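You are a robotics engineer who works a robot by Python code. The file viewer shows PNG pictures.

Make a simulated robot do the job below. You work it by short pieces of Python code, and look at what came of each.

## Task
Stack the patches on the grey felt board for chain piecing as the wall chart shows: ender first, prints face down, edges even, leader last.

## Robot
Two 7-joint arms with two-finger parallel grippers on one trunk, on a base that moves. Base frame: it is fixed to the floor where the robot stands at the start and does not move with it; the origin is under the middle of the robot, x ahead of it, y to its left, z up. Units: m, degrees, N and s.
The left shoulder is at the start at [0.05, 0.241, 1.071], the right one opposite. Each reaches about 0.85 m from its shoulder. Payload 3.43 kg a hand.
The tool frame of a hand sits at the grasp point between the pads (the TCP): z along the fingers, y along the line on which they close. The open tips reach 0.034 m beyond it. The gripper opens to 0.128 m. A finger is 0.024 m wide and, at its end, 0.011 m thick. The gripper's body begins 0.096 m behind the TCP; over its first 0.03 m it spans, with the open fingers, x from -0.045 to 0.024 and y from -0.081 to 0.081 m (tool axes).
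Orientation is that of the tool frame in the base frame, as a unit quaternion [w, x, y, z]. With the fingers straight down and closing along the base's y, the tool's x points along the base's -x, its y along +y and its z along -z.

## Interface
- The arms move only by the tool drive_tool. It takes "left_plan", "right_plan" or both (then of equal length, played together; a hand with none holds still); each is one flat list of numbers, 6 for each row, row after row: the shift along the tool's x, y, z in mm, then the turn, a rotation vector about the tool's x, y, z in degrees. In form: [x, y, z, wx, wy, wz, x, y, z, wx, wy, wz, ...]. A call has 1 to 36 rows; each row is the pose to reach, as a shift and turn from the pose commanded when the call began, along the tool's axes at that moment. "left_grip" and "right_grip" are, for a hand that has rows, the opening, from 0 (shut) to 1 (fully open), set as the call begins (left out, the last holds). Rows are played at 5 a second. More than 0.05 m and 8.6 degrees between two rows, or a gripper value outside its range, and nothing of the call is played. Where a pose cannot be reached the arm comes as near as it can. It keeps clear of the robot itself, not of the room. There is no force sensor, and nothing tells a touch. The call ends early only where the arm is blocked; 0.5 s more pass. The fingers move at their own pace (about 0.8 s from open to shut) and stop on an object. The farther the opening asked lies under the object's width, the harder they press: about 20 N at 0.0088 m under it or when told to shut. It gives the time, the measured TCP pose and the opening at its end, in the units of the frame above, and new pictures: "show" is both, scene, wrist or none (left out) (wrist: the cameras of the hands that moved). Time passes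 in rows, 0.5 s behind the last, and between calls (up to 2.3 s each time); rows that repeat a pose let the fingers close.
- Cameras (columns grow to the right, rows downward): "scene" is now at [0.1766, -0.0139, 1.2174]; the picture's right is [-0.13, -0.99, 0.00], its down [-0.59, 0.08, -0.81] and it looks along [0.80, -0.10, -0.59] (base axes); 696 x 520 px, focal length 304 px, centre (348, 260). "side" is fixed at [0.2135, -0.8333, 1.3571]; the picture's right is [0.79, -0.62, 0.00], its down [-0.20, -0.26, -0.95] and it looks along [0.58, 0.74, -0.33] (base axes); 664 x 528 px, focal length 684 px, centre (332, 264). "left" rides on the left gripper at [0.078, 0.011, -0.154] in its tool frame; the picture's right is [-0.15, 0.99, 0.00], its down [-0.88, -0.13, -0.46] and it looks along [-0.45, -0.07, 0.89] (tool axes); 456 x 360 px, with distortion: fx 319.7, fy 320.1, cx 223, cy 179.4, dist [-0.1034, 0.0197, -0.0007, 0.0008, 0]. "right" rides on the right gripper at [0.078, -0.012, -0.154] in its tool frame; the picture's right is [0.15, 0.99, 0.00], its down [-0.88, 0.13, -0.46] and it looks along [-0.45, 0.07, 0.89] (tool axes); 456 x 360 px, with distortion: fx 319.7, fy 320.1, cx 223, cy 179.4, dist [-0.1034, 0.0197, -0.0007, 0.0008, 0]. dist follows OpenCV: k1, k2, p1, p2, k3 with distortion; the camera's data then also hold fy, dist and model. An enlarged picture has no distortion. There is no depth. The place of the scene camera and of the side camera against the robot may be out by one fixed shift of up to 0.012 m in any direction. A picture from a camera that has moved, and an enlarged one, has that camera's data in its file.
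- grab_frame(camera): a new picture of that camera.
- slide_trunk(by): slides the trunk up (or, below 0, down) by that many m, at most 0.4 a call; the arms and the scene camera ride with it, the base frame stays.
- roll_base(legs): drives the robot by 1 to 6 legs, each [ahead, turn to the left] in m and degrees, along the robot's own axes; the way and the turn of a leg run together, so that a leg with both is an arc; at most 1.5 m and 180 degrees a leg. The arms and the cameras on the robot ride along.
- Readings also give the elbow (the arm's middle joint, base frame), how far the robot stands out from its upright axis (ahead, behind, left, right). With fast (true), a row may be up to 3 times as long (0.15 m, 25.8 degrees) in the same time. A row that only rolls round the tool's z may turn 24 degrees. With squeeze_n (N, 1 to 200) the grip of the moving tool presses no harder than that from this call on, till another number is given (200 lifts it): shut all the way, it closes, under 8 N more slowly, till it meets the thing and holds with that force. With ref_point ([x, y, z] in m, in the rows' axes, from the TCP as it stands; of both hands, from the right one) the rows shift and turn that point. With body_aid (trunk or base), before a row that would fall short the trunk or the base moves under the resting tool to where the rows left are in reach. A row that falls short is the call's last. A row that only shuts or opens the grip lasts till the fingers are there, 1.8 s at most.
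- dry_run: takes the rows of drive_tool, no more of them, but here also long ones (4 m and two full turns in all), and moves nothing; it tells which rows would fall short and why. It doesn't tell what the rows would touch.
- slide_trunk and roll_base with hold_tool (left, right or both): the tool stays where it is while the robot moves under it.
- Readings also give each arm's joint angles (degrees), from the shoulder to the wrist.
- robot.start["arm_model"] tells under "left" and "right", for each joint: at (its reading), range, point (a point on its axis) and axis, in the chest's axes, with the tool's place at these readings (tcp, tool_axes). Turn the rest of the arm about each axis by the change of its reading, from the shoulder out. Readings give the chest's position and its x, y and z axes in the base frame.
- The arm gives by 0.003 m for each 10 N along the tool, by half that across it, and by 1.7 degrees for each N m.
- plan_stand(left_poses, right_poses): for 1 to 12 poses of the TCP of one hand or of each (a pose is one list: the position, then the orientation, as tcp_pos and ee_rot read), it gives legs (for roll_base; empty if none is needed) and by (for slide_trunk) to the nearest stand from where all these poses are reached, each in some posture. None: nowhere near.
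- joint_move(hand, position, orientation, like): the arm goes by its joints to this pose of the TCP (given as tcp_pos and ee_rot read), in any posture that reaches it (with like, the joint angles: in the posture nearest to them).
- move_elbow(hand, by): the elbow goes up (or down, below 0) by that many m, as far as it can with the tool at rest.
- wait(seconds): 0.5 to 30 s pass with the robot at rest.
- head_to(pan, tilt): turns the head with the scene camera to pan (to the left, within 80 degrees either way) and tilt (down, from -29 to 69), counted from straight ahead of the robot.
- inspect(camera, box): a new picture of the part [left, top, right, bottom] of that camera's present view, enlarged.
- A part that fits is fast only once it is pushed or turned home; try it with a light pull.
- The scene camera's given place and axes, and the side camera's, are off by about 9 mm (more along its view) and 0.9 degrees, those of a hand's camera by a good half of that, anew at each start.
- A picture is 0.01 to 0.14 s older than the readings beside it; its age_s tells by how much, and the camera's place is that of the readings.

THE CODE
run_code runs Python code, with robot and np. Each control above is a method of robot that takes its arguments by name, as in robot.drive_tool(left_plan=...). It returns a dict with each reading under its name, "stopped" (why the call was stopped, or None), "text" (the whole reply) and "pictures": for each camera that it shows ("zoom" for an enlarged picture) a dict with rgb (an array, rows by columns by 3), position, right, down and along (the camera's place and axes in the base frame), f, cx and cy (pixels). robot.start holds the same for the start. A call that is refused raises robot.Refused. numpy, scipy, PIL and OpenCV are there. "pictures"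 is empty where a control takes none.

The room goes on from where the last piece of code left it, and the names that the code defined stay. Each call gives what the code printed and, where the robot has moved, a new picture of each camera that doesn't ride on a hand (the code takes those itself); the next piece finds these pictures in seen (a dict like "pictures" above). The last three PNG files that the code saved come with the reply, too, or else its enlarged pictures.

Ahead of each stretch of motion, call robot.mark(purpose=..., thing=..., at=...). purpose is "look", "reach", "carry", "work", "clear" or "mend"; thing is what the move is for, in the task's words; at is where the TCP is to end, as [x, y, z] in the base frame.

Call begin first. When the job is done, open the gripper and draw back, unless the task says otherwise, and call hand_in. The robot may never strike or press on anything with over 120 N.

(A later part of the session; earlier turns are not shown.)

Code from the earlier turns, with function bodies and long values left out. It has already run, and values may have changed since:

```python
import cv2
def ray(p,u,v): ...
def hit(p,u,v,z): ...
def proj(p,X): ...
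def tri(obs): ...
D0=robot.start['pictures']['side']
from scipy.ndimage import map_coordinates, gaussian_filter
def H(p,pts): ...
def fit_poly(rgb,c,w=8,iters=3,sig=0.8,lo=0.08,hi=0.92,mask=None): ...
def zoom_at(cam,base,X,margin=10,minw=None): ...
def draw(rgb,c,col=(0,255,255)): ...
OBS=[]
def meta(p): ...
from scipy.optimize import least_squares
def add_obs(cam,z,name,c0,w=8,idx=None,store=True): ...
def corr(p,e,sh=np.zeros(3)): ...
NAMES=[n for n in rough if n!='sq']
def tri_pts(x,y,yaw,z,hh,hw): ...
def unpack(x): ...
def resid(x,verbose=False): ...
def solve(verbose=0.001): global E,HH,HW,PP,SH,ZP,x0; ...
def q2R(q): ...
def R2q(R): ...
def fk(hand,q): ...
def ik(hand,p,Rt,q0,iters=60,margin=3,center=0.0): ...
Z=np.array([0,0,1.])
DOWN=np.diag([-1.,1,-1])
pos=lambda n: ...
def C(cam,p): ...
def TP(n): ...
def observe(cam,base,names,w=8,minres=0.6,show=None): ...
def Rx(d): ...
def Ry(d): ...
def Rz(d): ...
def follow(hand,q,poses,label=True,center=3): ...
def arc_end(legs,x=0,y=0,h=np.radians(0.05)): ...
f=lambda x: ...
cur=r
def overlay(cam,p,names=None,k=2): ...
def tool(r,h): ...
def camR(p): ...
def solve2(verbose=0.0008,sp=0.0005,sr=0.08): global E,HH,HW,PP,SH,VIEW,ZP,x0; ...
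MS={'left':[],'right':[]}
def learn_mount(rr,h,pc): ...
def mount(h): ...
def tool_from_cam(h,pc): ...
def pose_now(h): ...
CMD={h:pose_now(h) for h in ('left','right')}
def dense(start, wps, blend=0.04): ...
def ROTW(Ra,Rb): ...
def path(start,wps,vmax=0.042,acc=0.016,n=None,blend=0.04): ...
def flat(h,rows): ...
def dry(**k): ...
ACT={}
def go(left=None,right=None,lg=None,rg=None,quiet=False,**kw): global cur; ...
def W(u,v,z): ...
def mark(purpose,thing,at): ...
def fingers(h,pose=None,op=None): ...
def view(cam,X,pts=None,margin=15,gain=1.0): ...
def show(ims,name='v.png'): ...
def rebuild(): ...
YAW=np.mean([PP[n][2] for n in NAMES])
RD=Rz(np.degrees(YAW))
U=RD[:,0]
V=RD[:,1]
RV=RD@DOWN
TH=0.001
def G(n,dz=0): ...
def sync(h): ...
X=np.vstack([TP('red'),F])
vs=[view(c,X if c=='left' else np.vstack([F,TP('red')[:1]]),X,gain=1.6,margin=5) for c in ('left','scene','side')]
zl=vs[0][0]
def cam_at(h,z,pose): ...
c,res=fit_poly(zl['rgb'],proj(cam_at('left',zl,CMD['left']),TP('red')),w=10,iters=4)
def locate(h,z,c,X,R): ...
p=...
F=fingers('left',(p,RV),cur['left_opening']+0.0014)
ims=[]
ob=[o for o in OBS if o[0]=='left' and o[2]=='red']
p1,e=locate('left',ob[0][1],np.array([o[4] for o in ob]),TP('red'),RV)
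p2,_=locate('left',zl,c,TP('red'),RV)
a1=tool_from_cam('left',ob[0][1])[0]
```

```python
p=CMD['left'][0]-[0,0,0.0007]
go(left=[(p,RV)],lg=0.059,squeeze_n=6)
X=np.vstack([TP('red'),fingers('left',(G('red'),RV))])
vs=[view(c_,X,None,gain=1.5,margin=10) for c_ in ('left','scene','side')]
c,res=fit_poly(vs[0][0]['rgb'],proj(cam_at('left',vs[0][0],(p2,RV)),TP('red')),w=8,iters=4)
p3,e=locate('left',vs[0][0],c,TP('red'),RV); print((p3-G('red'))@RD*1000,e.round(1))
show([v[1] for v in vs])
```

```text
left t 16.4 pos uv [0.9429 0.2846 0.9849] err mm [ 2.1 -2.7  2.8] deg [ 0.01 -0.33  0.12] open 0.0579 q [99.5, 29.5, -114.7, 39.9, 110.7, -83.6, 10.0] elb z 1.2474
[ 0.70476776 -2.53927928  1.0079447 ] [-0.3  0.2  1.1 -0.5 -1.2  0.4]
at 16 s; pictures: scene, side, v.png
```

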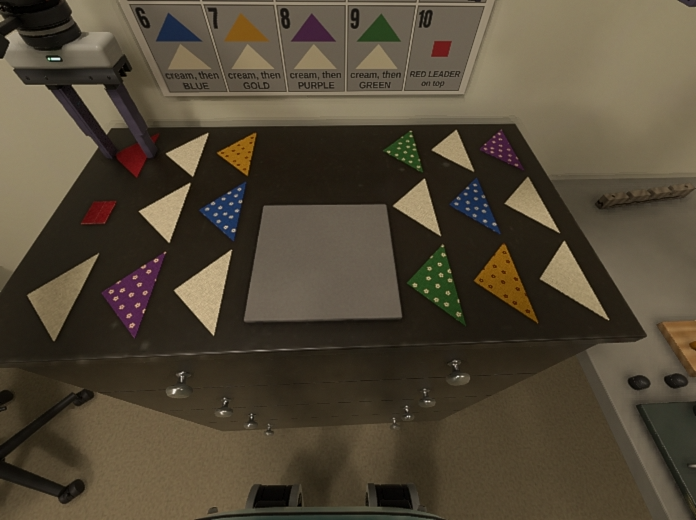

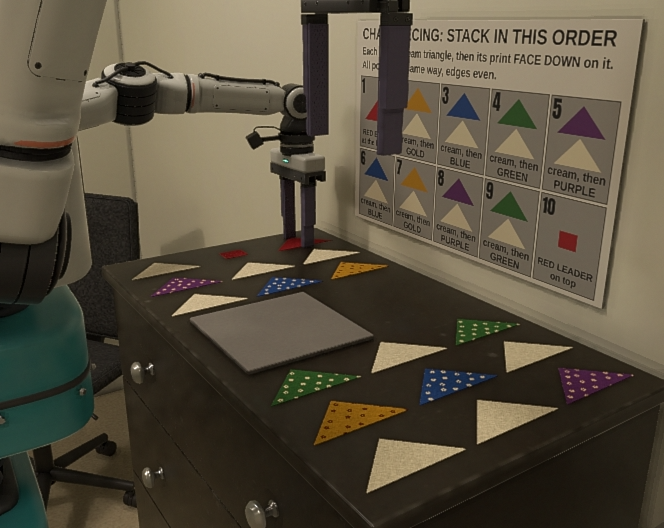

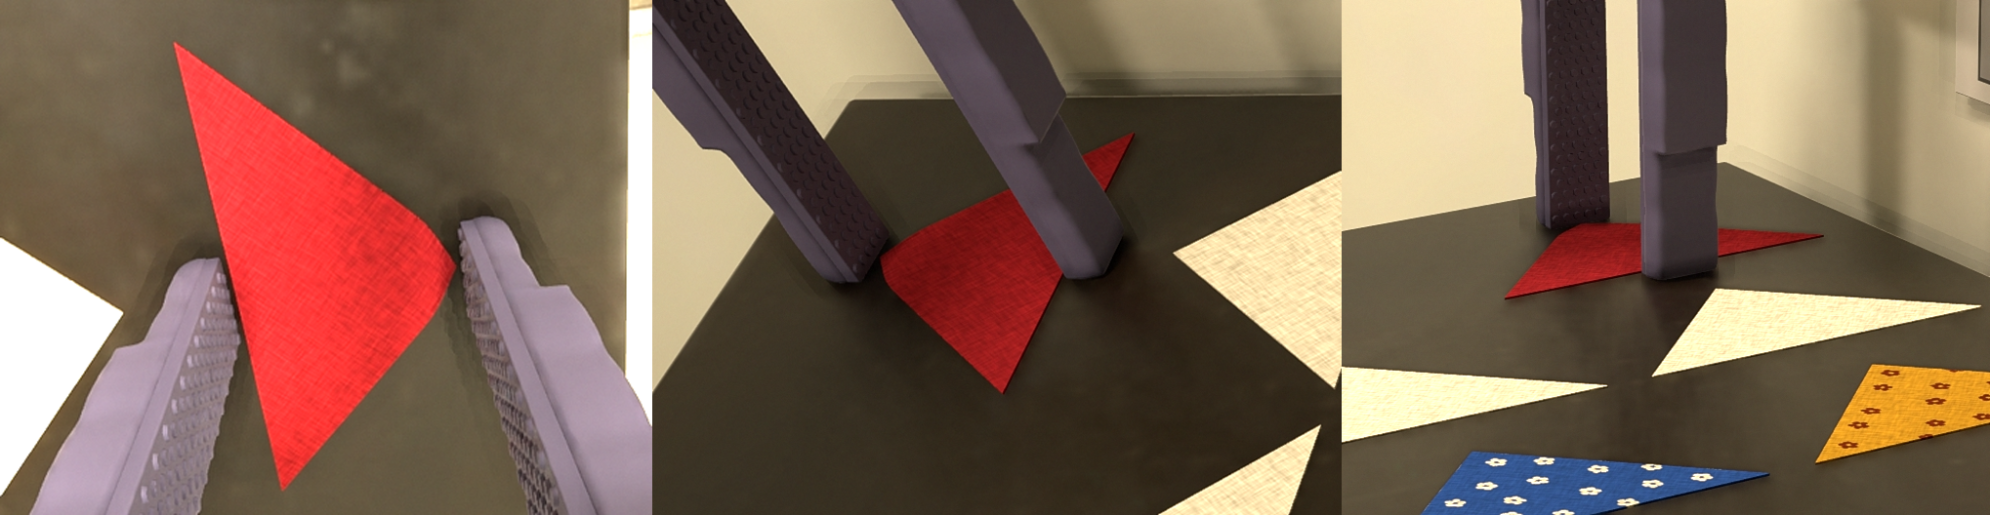

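```python
Xa=np.vstack([TP('red')[:1],G('red')-[0,0,0.034]])
ims=[]
for cam in ('left','scene','side'):
    base={'side':D0}.get(cam) or robot.grab_frame(camera=cam)['pictures'][cam]
    z=zoom_at(cam,C(cam,base),Xa,margin=12); px=proj(C(cam,z),Xa).mean(0).astype(int)
    im=z['rgb'] if cam=='left' else z['rgb'][max(px[1]-90,0):px[1]+90,max(px[0]-130,0):px[0]+130]
    ims.append(cv2.resize(np.clip(im*2.0,0,255).astype(np.uint8),(900,int(900*im.shape[0]/im.shape[1])),interpolation=cv2.INTER_CUBIC))
show(ims[:1],'a.png'); show(ims[1:],'b.png')
```

```text
at 16 s; pictures: a.png, b.png
```

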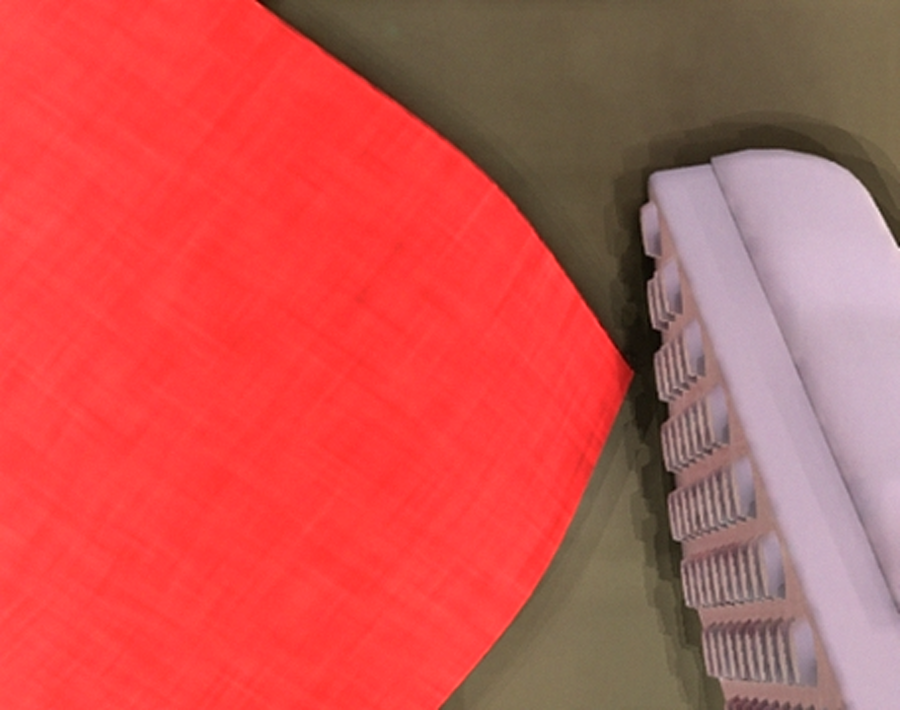

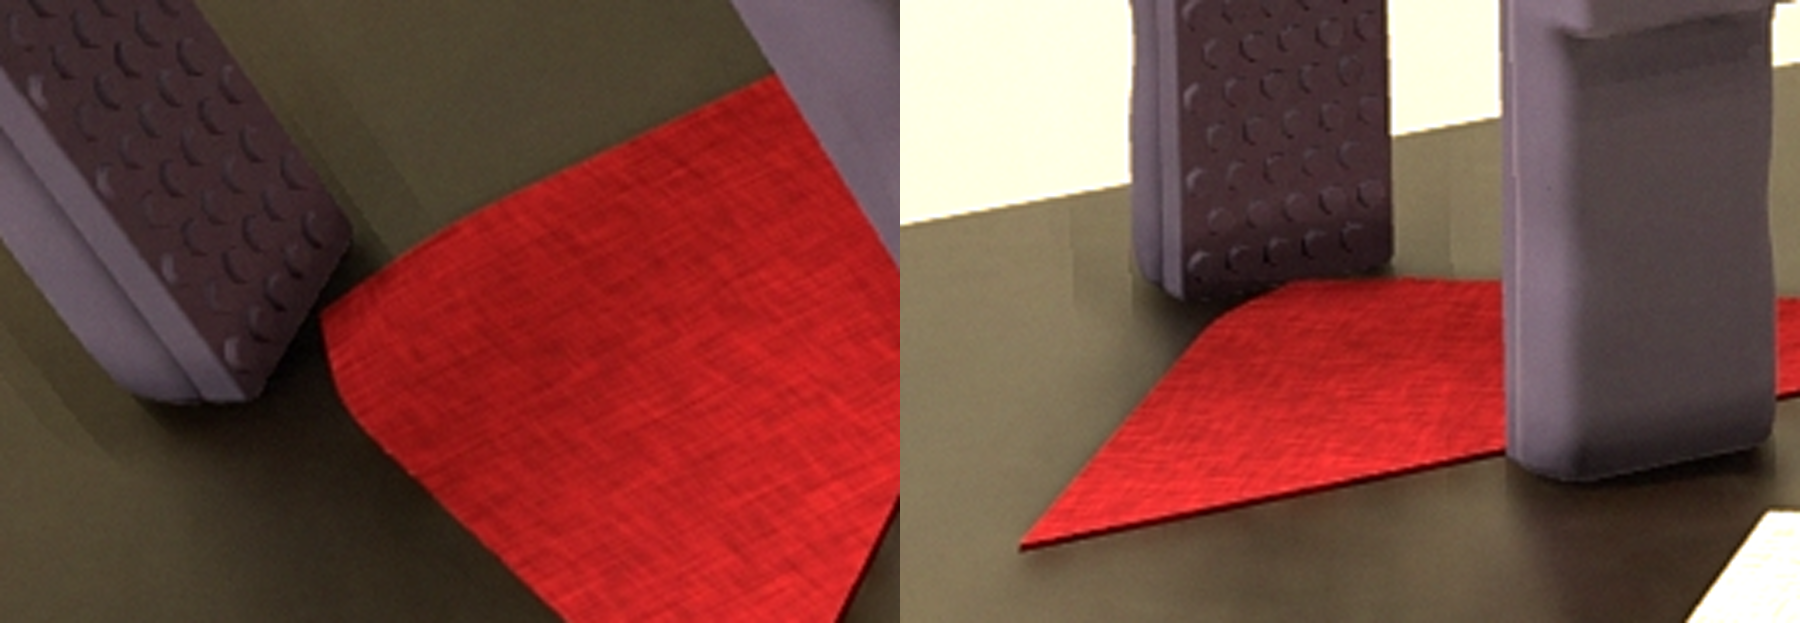

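```python
mark('reach','red ender',G('red')+V*0.023)
go(left=[(G('red',-0.001),RV),(G('red',0.001),RV),(G('red',0.009),RV)],lg=0.068,squeeze_n=200)
go(left=path(CMD['left'],[(G('red',0.009)+V*0.023,RV)]),lg=0.026)
X=TP('red')
vs=[view(c_,X,X,gain=1.5,margin=20) for c_ in ('left','scene','side')]
show([v[1] for v in vs])
```

```text
left t 17.9 pos uv [0.943  0.2869 0.9916] err mm [ 2.1 -0.5 -1. ] deg [ 0.01 -0.08  0.09] open 0.0679 q [99.9, 29.1, -114.2, 39.0, 110.5, -84.9, 9.6] elb z 1.2457
left t 19.1 pos uv [0.9424 0.3095 0.9924] err mm [ 1.6 -0.8 -0.2] deg [ 0.01 -0.03  0.01] open 0.0263 q [100.7, 29.4, -117.7, 35.8, 113.6, -84.9, 5.4] elb z 1.2467
at 19 s; pictures: scene, side, v.png
```

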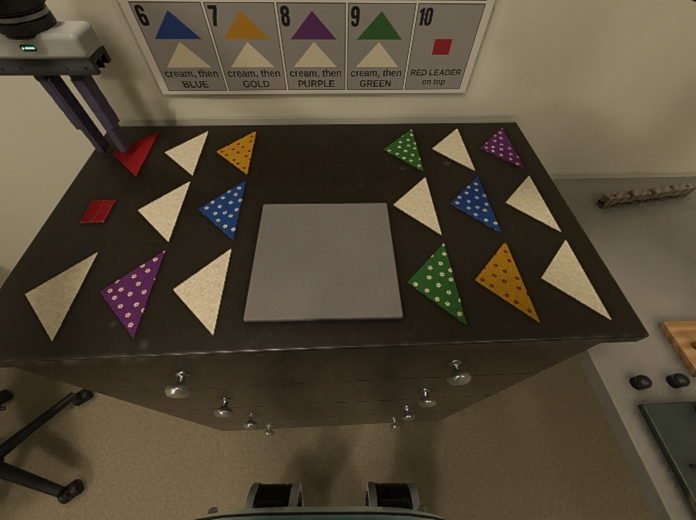

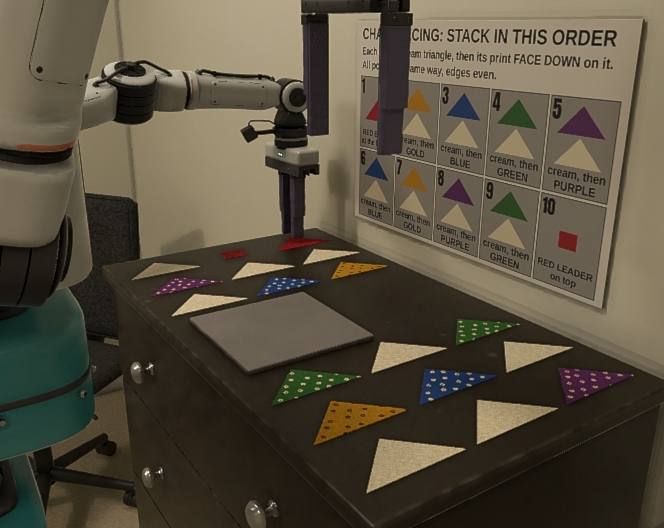

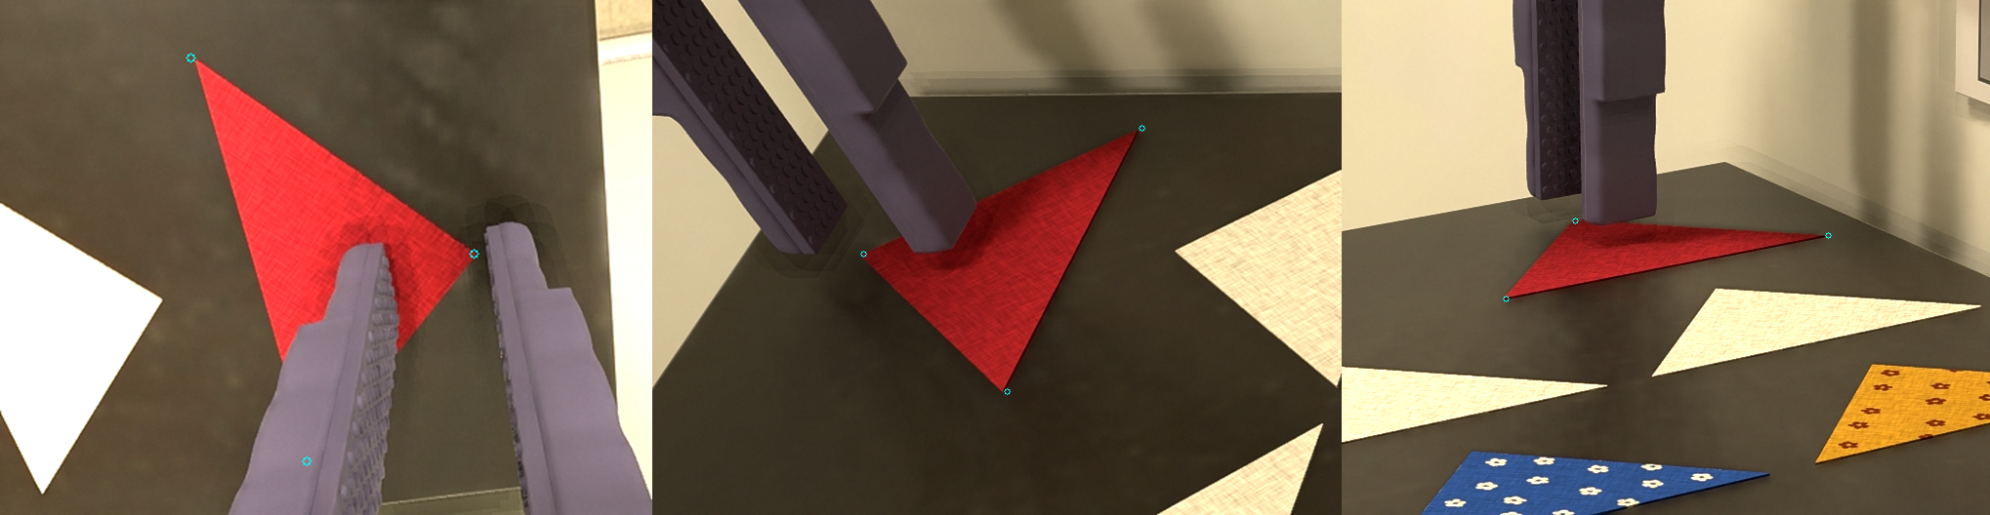

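```python
pc=G('red')+V*0.023
go(left=[(pc+Z*0.003,RV),(pc-Z*0.0015,RV)])
vs=[view(c_,X,None,gain=1.5,margin=20) for c_ in ('left','scene','side')]
show([v[1] for v in vs],'a.png')
go(left=[(pc-Z*0.0015,RV)],lg=0.0,squeeze_n=7)
vs=[view(c_,X,None,gain=1.5,margin=20) for c_ in ('left','scene','side')]
show([v[1] for v in vs],'b.png')
```

```text
left t 19.8 pos uv [0.9417 0.3103 0.9857] err mm [ 0.8 -0.1  3.7] deg [-0.09 -0.32  0.1 ] open 0.0259 q [100.1, 29.9, -117.4, 36.8, 113.2, -83.7, 6.0] elb z 1.242
left t 22.5 pos uv [0.9424 0.3087 0.9859] err mm [ 1.5 -1.7  3.9] deg [-0.34 -0.24  0.43] open 0.0019 q [99.9, 29.9, -117.0, 36.5, 113.2, -84.0, 6.1] elb z 1.2414
at 23 s; pictures: scene, side, a.png, b.png
```

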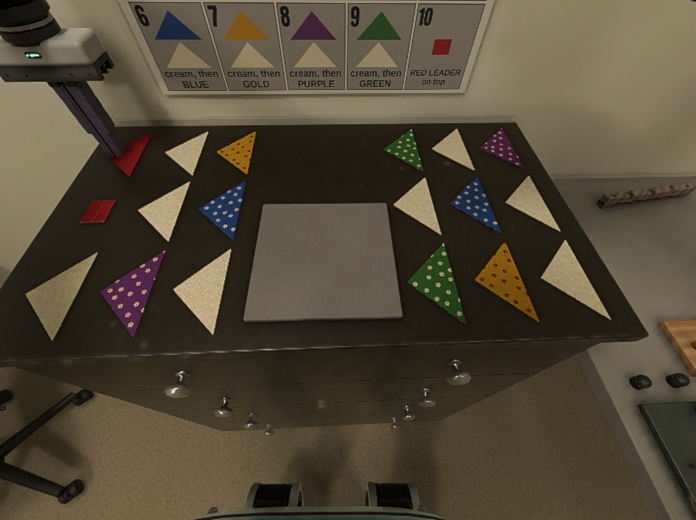

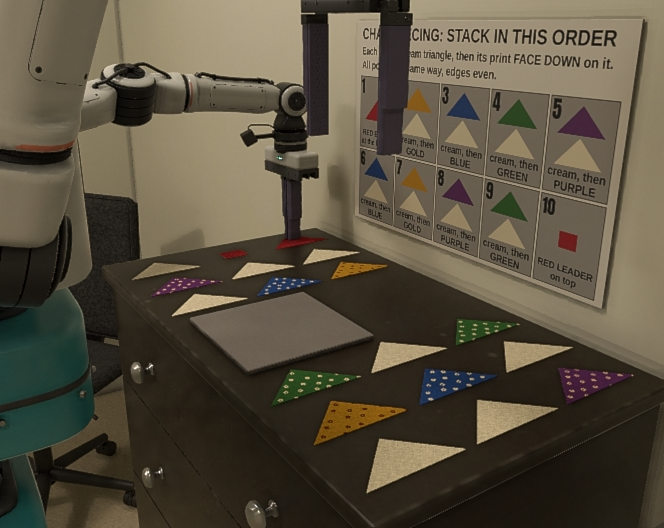

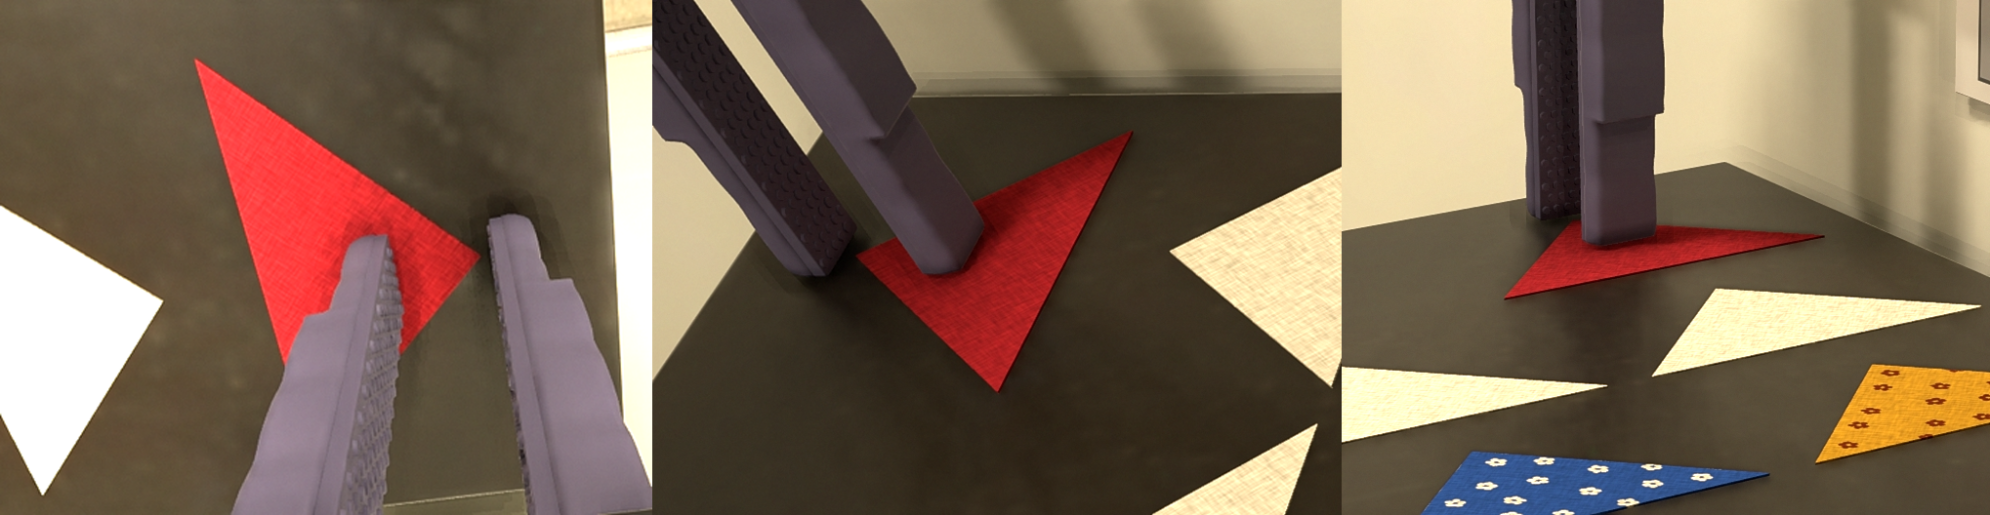

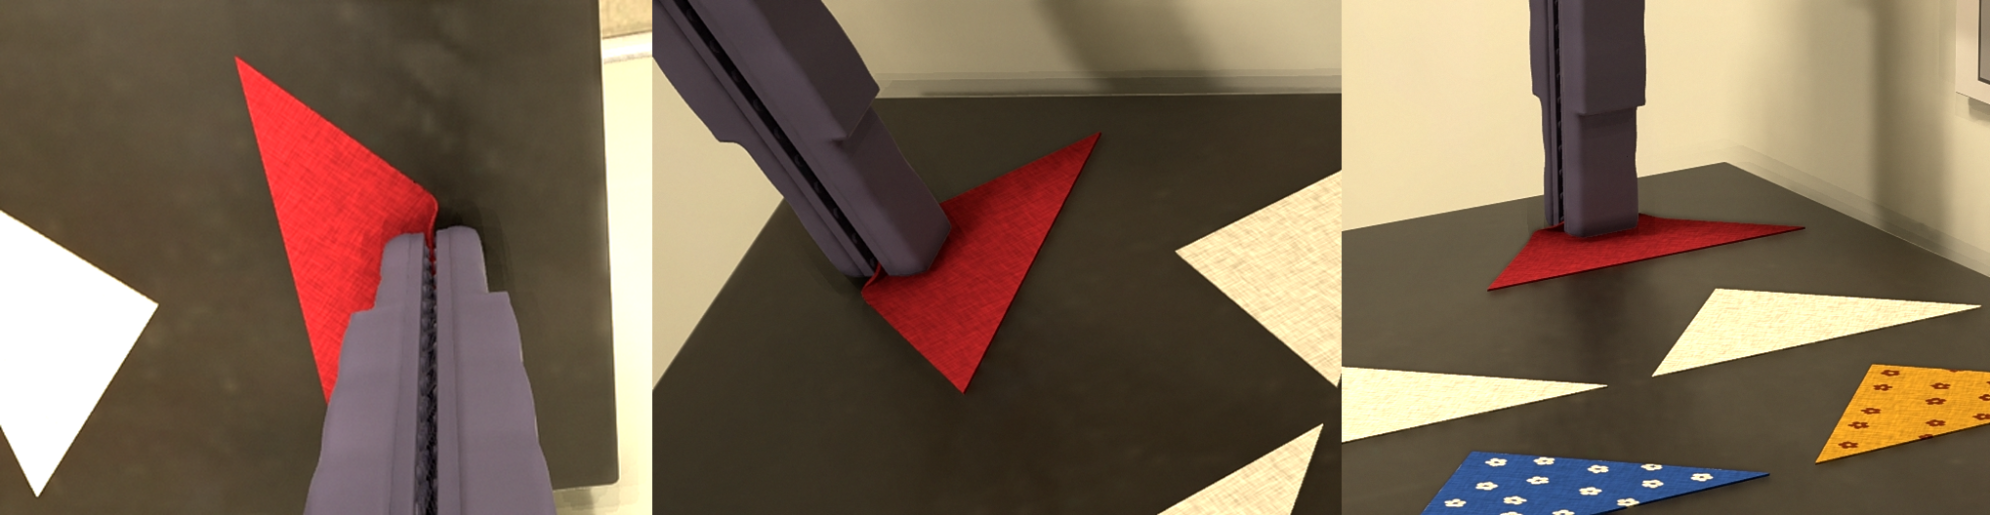

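```python
sc=robot.grab_frame(camera='scene')['pictures']['scene']
zb=robot.inspect(camera='scene',box=[225,190,425,340])['pictures']['zoom']
B0=hit(C('scene',sc),[262,243,402,387],[204,319,318,203],ZP+0.005)
cb,res=fit_poly(zb['rgb'],proj(C('scene',zb),B0),w=10,iters=4); print(res)
zs=zoom_at('side',C('side',D0),B0,margin=10)
cs_,res=fit_poly(zs['rgb'],proj(C('side',zs),B0),w=10,iters=4); print(res)
BD=np.array([tri([(C('scene',zb),cb[i]),(C('side',zs),cs_[i])])[0] for i in range(4)]); print((BD@RD).round(4),(BD.mean(0)@RD).round(4))
show([draw(zb['rgb'],cb),draw(zs['rgb'],cs_)],'a.png')
```

```text
[np.float64(1.0), np.float64(1.0), np.float64(1.0), np.float64(1.0)]
[np.float64(1.0), np.float64(1.0), np.float64(0.9439252336448598), np.float64(1.0)]
[[ 0.801   0.0389  0.9572]
 [ 0.6117  0.0418  0.9574]
 [ 0.609  -0.1465  0.957 ]
 [ 0.7984 -0.1494  0.957 ]] [ 0.705  -0.0538  0.9572]
at 23 s; pictures: a.png
```

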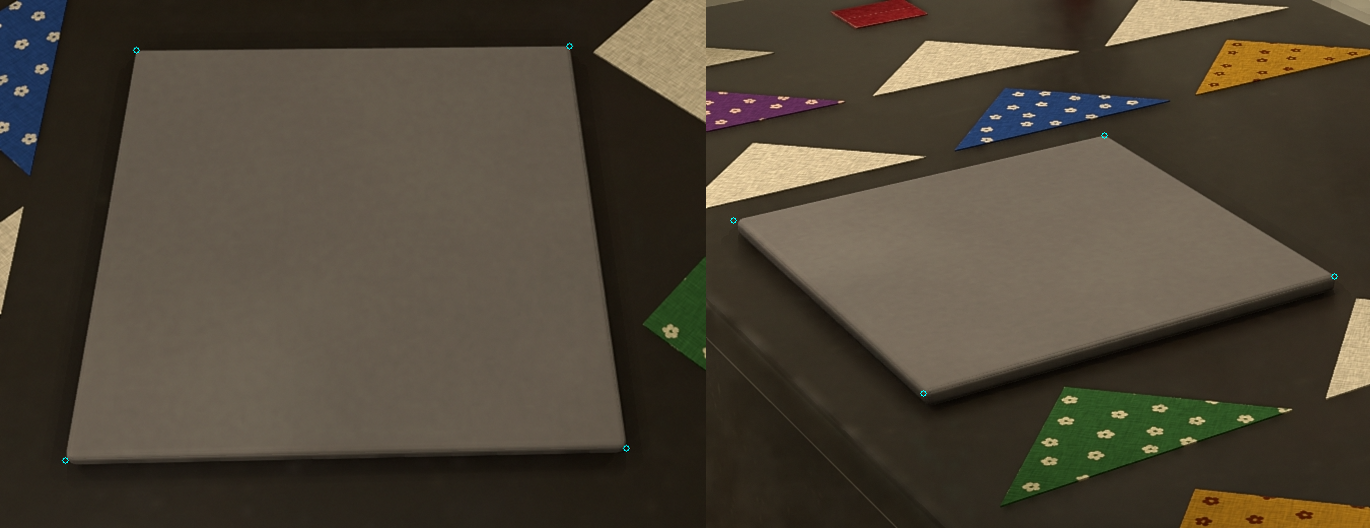

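```python
ZB=0.9575; SU,SV=0.705,-0.080   # middle of the stack's long edge
def PINCH(n,dz=0): return G(n,dz)+V*0.0222
rl=path(CMD['left'],[(pc+Z*0.085-V*0.02,RV,0.05),(W(SU,SV+0.005,ZB+0.034+0.075),RV,0.0)],vmax=0.04,acc=0.01)
rr=path(CMD['right'],[(PINCH('cR2',0.07),RV,0.06),(PINCH('cR2',0.010),RV)],n=len(rl))
print(len(rl),len(rr)); d=dry(left=rl,right=rr)
if 'every row' in d['text']:
    mark('carry','red ender',W(SU,SV+0.04,ZB+0.04))
    go(left=rl,right=rr,rg=0.026)
    Xh=np.array([CMD['left'][0]+o for o in (-Z*0.02,-Z*0.09,U*0.065-Z*0.08,-U*0.065-Z*0.08)])
    vs=[view(c_,Xh,None,gain=1.3,margin=20) for c_ in ('left','scene','side')]
    show([v[1] for v in vs],'a.png')
```

```text
17 17
every row is in reach
left t 26.4 pos uv [ 0.7063 -0.0768  1.0649] err mm [ 1.3 -1.8 -1.6] deg [-0.13  0.1   0.3 ] open 0.0019 q [120.9, 8.3, -108.2, 93.1, 120.7, -76.9, 78.9] elb z 1.359
right t 26.4 pos uv [ 0.8018 -0.3507  0.9925] err mm [ 0.9 -0.8 -1. ] deg [-0.03  0.06 -0.24] open 0.026 q [114.6, 44.6, -122.3, 88.5, -71.8, 76.7, -145.3] elb z 1.2901
at 27 s; pictures: scene, side, a.png
```

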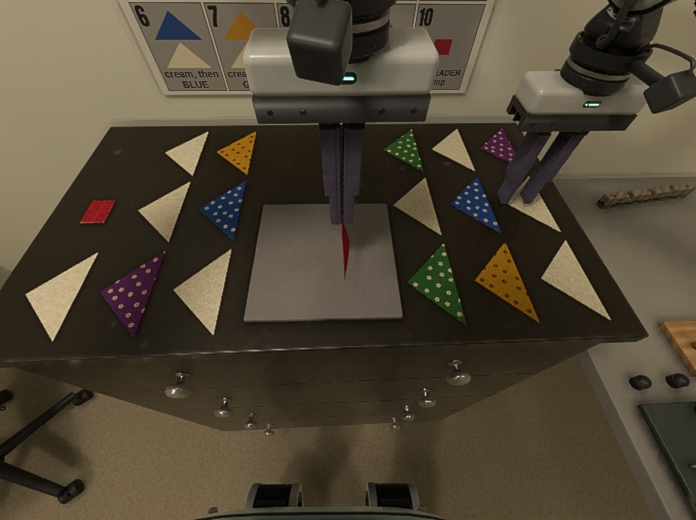

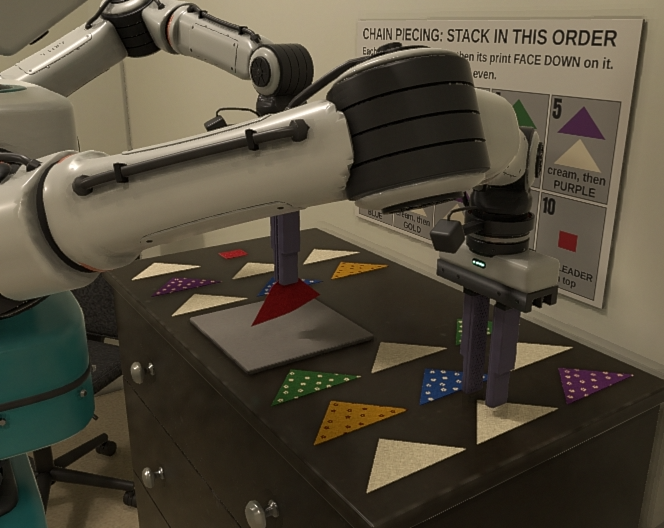

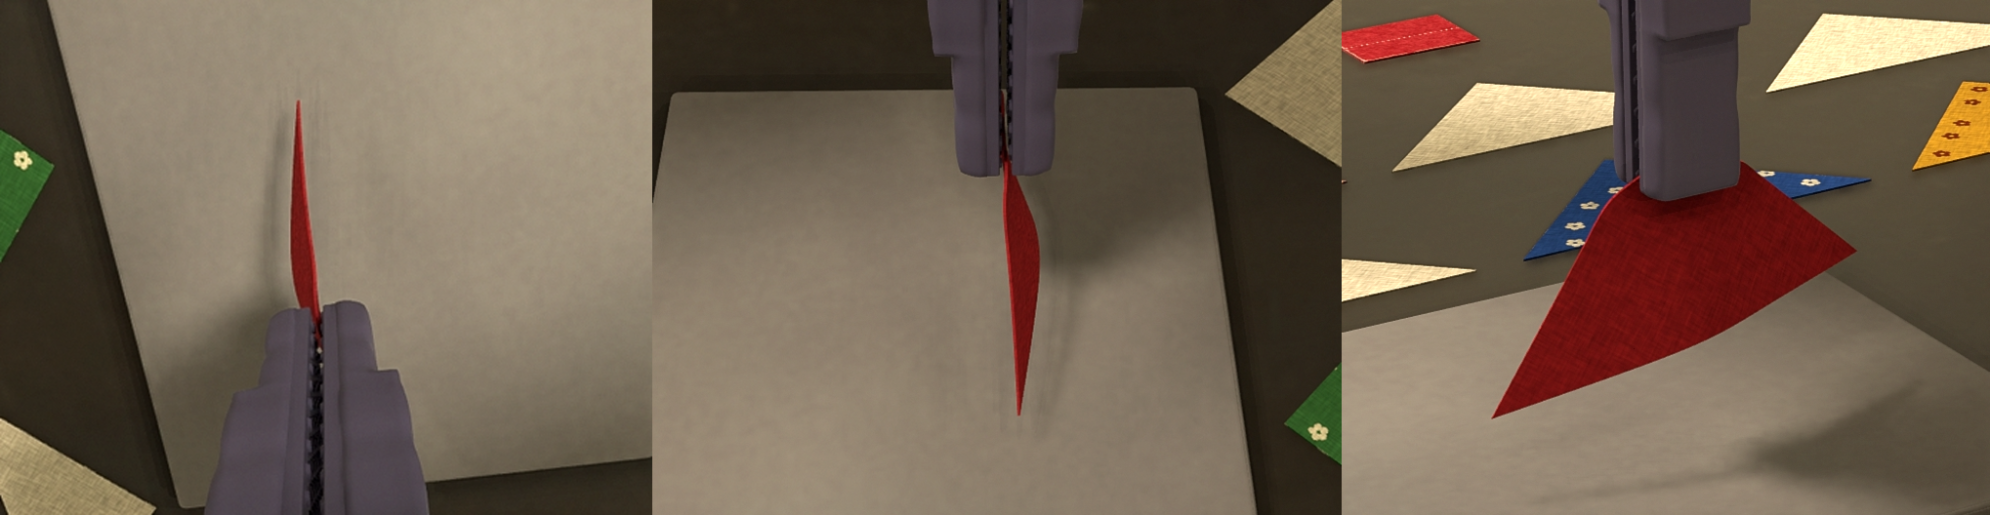

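```python
def px_of(vs,i,x,y,W_=1990):
    h=max(v[1].shape[0] for v in vs); ws=[int(v[1].shape[1]*h/v[1].shape[0]) for v in vs]; k=min(1,W_/sum(ws))
    return ((x/k-sum(ws[:i]))*vs[i][1].shape[0]/h,y/k*vs[i][1].shape[0]/h)
near=tri([(C('scene',vs[1][0]),px_of(vs,1,1019,416)),(C('side',vs[2][0]),px_of(vs,2,1492,419))]); print(near[0]@RD,near[1])
cs_=C('side',vs[2][0]); d=ray(cs_,*px_of(vs,2,1857,251))[0]; t=(near[0]@V-cs_['position']@V)/(d@V); print('far',(cs_['position']+t*d)@RD)
print('cmd tip',(CMD['left'][0]-Z*0.034)@RD)
Xt=np.array([CMD['left'][0]-Z*0.034+o for o in (Z*0.03,-Z*0.01,U*0.02,-U*0.02)])
vs=[view(c_,Xt,None,gain=2.2,margin=5) for c_ in ('left','scene','side')]
show([vs[0][1],vs[1][1][100:420,220:480],vs[2][1][100:420,200:480]],'a.png')
```

```text
[ 0.64958661 -0.07890725  0.97969652] [np.float64(5.099843741046926e-05), np.float64(5.099843741038704e-05)]
far [ 0.75817777 -0.07890725  1.00093915]
cmd tip [ 0.705  -0.075   1.0325]
at 27 s; pictures: a.png
```

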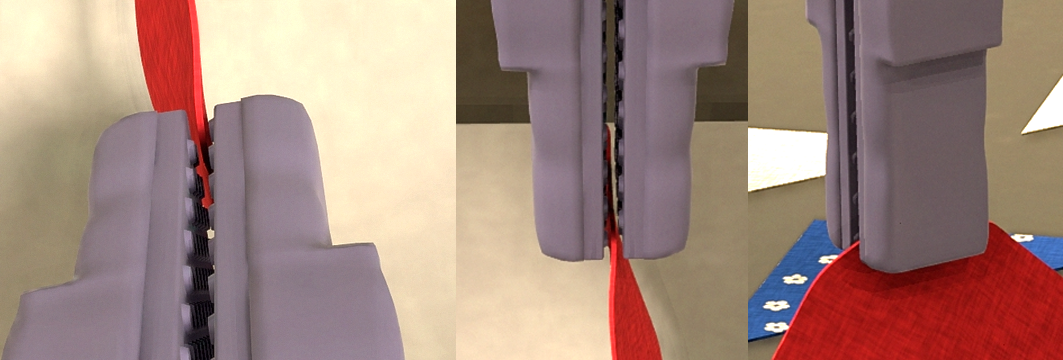

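```python
def LP(dv,h,zs,du=0): return W(SU+du,SV+dv,zs+0.034+h)
arc=[(-0.002,0.064),(-0.001,0.055),(0.005,0.048),(0.013,0.042),(0.021,0.035),(0.029,0.027),(0.035,0.019),(0.039,0.012),(0.040,0.008)]
go(left=[(LP(dv,h,ZB),RV) for dv,h in arc])
ST=lambda z:tri_pts(*W(SU,SV+HH/2,0)[:2],YAW,z,HH,HW)
def look(X,hand=None,gain=1.2,pts=None,name='a.png',margin=25):
    vs=[view(c_,X,pts,gain=gain,margin=margin) for c_ in ([hand] if hand else [])+['scene','side']]
    show([v[1] for v in vs],name); return vs
vs=look(ST(ZB+0.001),'left',pts=ST(ZB+0.001))
```

```text
left t 28.9 pos uv [ 0.7067 -0.0422  0.9986] err mm [ 1.7 -2.2 -0.9] deg [-0.12  0.09  0.24] open 0.0019 q [116.4, 12.9, -114.6, 101.0, 113.6, -68.9, 80.6] elb z 1.3318
at 29 s; pictures: scene, side, a.png
```

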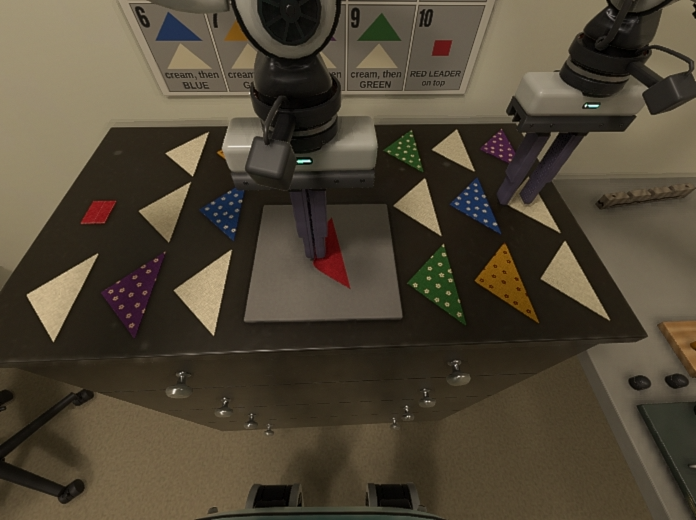

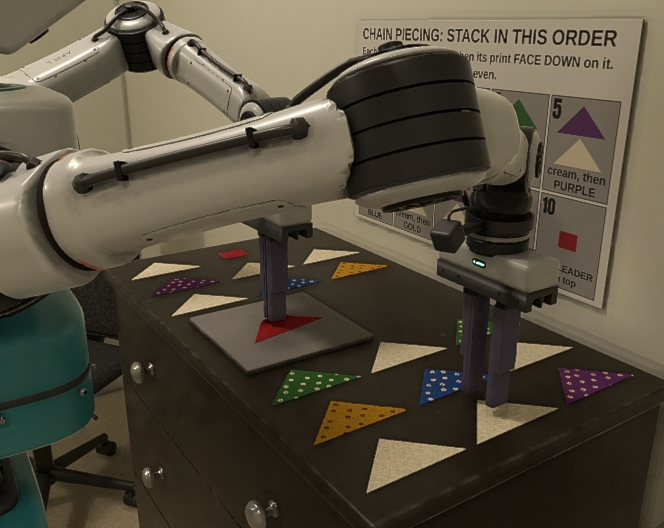

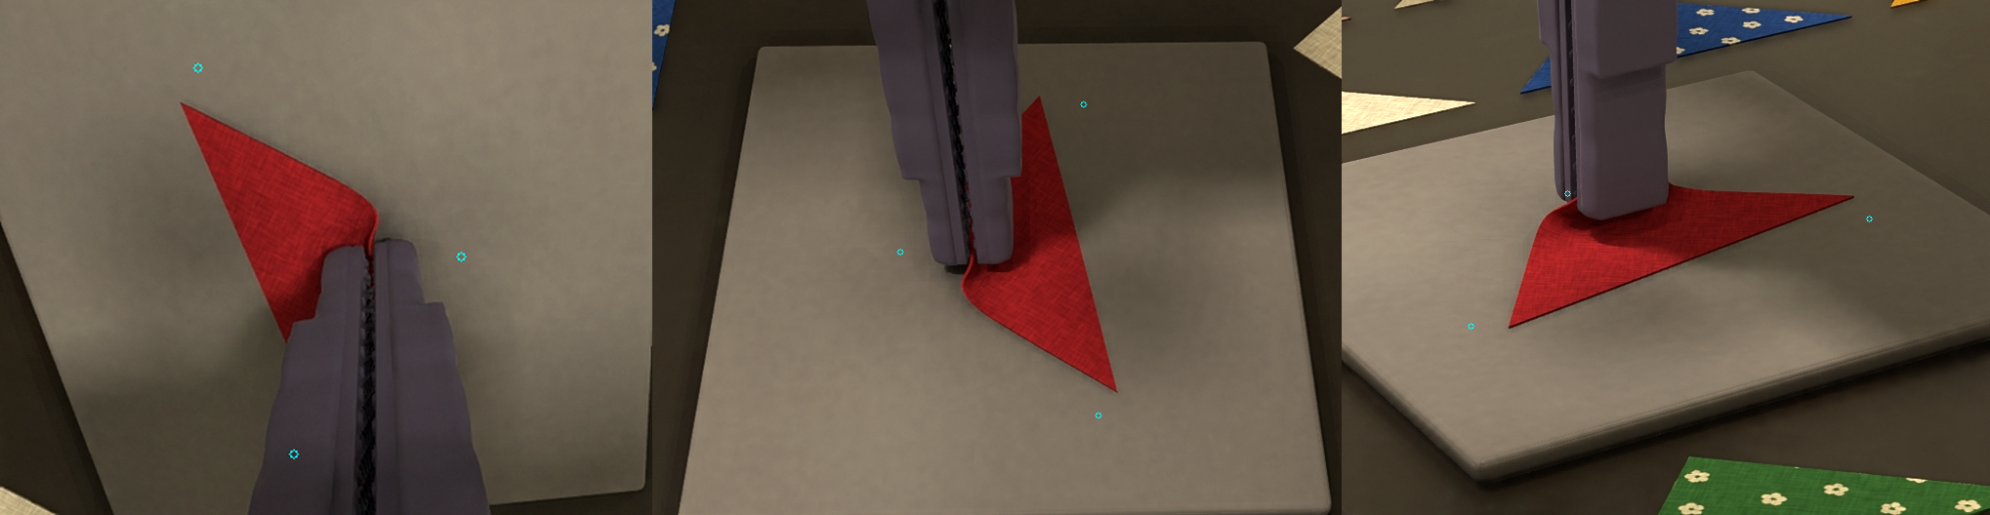

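```python
K=6.0; V0,V1,U0,U1=-25,80,-80,80   # top view in mm about the stack's long-edge middle: u up, v left
def rect(q,rgb,z):
    vv=V1-(np.arange(int((V1-V0)*K))+0.5)/K; uu=U1-(np.arange(int((U1-U0)*K))+0.5)/K
    Vg,Ug=np.meshgrid(vv,uu); X=np.c_[SU+Ug.ravel()/1000,SV+Vg.ravel()/1000,np.full(Ug.size,z)]@RD.T
    px=proj(q,X).astype(np.float32).reshape(*Ug.shape,2)
    return cv2.remap(rgb,px[...,0],px[...,1],cv2.INTER_CUBIC)
def mm2px(P): P=np.atleast_2d(P); return np.c_[(V1-P[:,1])*K-0.5,(U1-P[:,0])*K-0.5]
def px2mm(P): P=np.atleast_2d(P); return np.c_[U1-(P[:,1]+0.5)/K,V1-(P[:,0]+0.5)/K]
def trimm(pose):
    u,v,a=pose; c,s=np.cos(np.radians(a)),np.sin(np.radians(a))
    return np.array([[0,62.5],[-62.5,0],[62.5,0]])@np.array([[c,s],[-s,c]])+[u,v]
def tops(z):
    X=np.array([W(SU+a/1000,SV+b/1000,z) for a,b in ((-78,-15),(78,-15),(78,20),(-78,20),(0,75))]); out={}
    for cam in ('scene','side'):
        base={'side':D0}.get(cam) or robot.grab_frame(camera=cam)['pictures'][cam]
        zz=zoom_at(cam,C(cam,base),X,margin=3); out[cam]=(zz,rect(C(cam,zz),zz['rgb'],z))
    return out
def outline(im,pose,col):
    im=np.ascontiguousarray(im.copy()); cv2.polylines(im,[np.round(mm2px(trimm(pose))*8).astype(np.int32)],True,col,1,cv2.LINE_AA,3); return im
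def fit_top(im,pose,held=True,w=6.0,iters=3,skip=()):
    # edge points: where the colour first leaves the colour just inside the edge
    lab=gaussian_filter(cv2.cvtColor(im,cv2.COLOR_RGB2LAB).astype(float),(1.5,1.5,0)); pose=np.array(pose,float)
    for it in range(iters):
        T=trimm(pose); pts=[]
        for ei,(a,b,lo,hi) in enumerate(((T[1],T[2],0.1,0.9),(T[1],T[0],0.1,0.45 if held else 0.88),(T[2],T[0],0.1,0.45 if held else 0.88))):
            if ei in skip: continue
            t=(b-a)/np.linalg.norm(b-a); n=np.array([t[1],-t[0]]); n*=np.sign(n@(a-T.mean(0)))
            s=np.linspace(lo,hi,int((hi-lo)*np.linalg.norm(b-a))); o=np.arange(-w,w,1/K)
            P=a+s[:,None,None]*(b-a)+o[None,:,None]*n; px=mm2px(P.reshape(-1,2)).reshape(*P.shape)
            Vl=np.stack([map_coordinates(lab[...,k],[px[...,1],px[...,0]],order=1,mode='nearest') for k in range(3)],-1)
            Vl=gaussian_filter(Vl,(1.0,0,0)); Gd=np.linalg.norm((Vl[:,4:]-Vl[:,:-4])*[0.7,1,1],axis=2)
            for i in range(len(s)):
                g=Gd[i]; th=max(4.0,0.4*g.max())
                pk=[j for j in range(1,len(g)-1) if g[j]>th and g[j]>=g[j-1] and g[j]>=g[j+1]]
                if pk: pts.append((ei,P[i,pk[0]+2]))
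        ee=np.array([p[0] for p in pts]); PP_=np.array([p[1] for p in pts])
        def f(x):
            T=trimm(x); r=np.zeros(len(ee))
            for ei,(a,b) in enumerate(((T[1],T[2]),(T[1],T[0]),(T[2],T[0]))):
                t=(b-a)/np.linalg.norm(b-a); n=np.array([t[1],-t[0]]); n*=np.sign(n@(a-T.mean(0))); r[ee==ei]=(PP_[ee==ei]-a)@n
            return r
        pose=least_squares(f,pose,loss='soft_l1',f_scale=0.5).x; pose=least_squares(f,pose,loss='cauchy',f_scale=0.3).x; r=f(pose); w=max(2.0,w*0.55)
    return pose,[round(float(np.mean(np.abs(r[ee==e])<0.6)),2) if (ee==e).any() else 0 for e in range(3)]
def measure(z,init=(0,0,0),held=True,w=6.0,name='a.png',gain=1.3):
    T=tops(z); ims=[]; out={}
    for cam in T:
        pose,q=fit_top(T[cam][1],init,held,w); out[cam]=pose; print(cam,'u,v,yaw',pose.round(2),'inliers',q)
        im=np.clip(T[cam][1]*gain,0,255).astype(np.uint8); ims.append(outline(outline(im,(0,0,0),(255,255,0)),pose,(0,255,255)))
    show(ims,name); return out
m=measure(ZB+0.001,(7,4,11))
```

```text
scene u,v,yaw [ 6.58  4.53 10.05] inliers [1.0, 1.0, 0.8]
side u,v,yaw [ 6.99  4.98 10.05] inliers [1.0, 1.0, 0.3]
at 29 s; pictures: a.png
```

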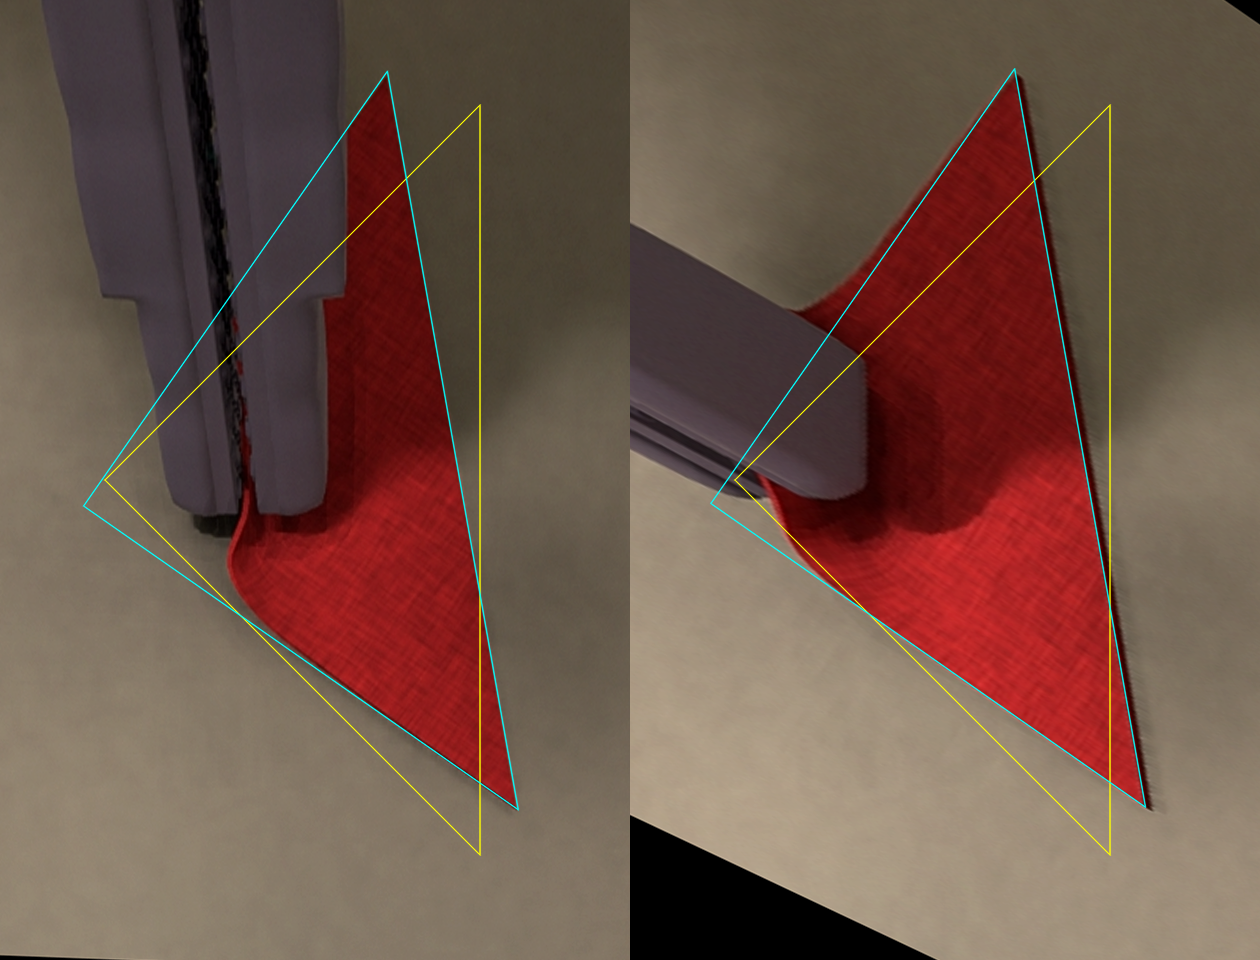

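```python
def corrected(h,pose,goal=(0,0,0),dz=0.0):
    p,R=CMD[h]; dR=Rz(goal[2]-pose[2]); o=W(SU+pose[0]/1000,SV+pose[1]/1000,p[2]); g=W(SU+goal[0]/1000,SV+goal[1]/1000,p[2])
    return g+dR@(p-o)+Z*dz,dR@R
def slow(h,tgt,n=4): return path(CMD[h],[tgt],n=n)
go(left=slow('left',corrected('left',(6.8,4.7,10.05),dz=-0.001),5))
m=measure(ZB+0.001,(0,0,0))
```

```text
left t 30.1 pos uv [ 0.7048 -0.0464  0.9973] err mm [ 0.3 -2.4 -1.2] deg [-0.13  0.04  0.36] open 0.0019 q [115.8, 12.4, -113.9, 100.4, 113.2, -69.3, 71.0] elb z 1.3339
scene u,v,yaw [-13.64  -0.6   12.48] inliers [0.98, 0, 0.5]
side u,v,yaw [ 7.92  4.51 12.63] inliers [0.92, 1.0, 0]
at 30 s; pictures: scene, side, a.png
```

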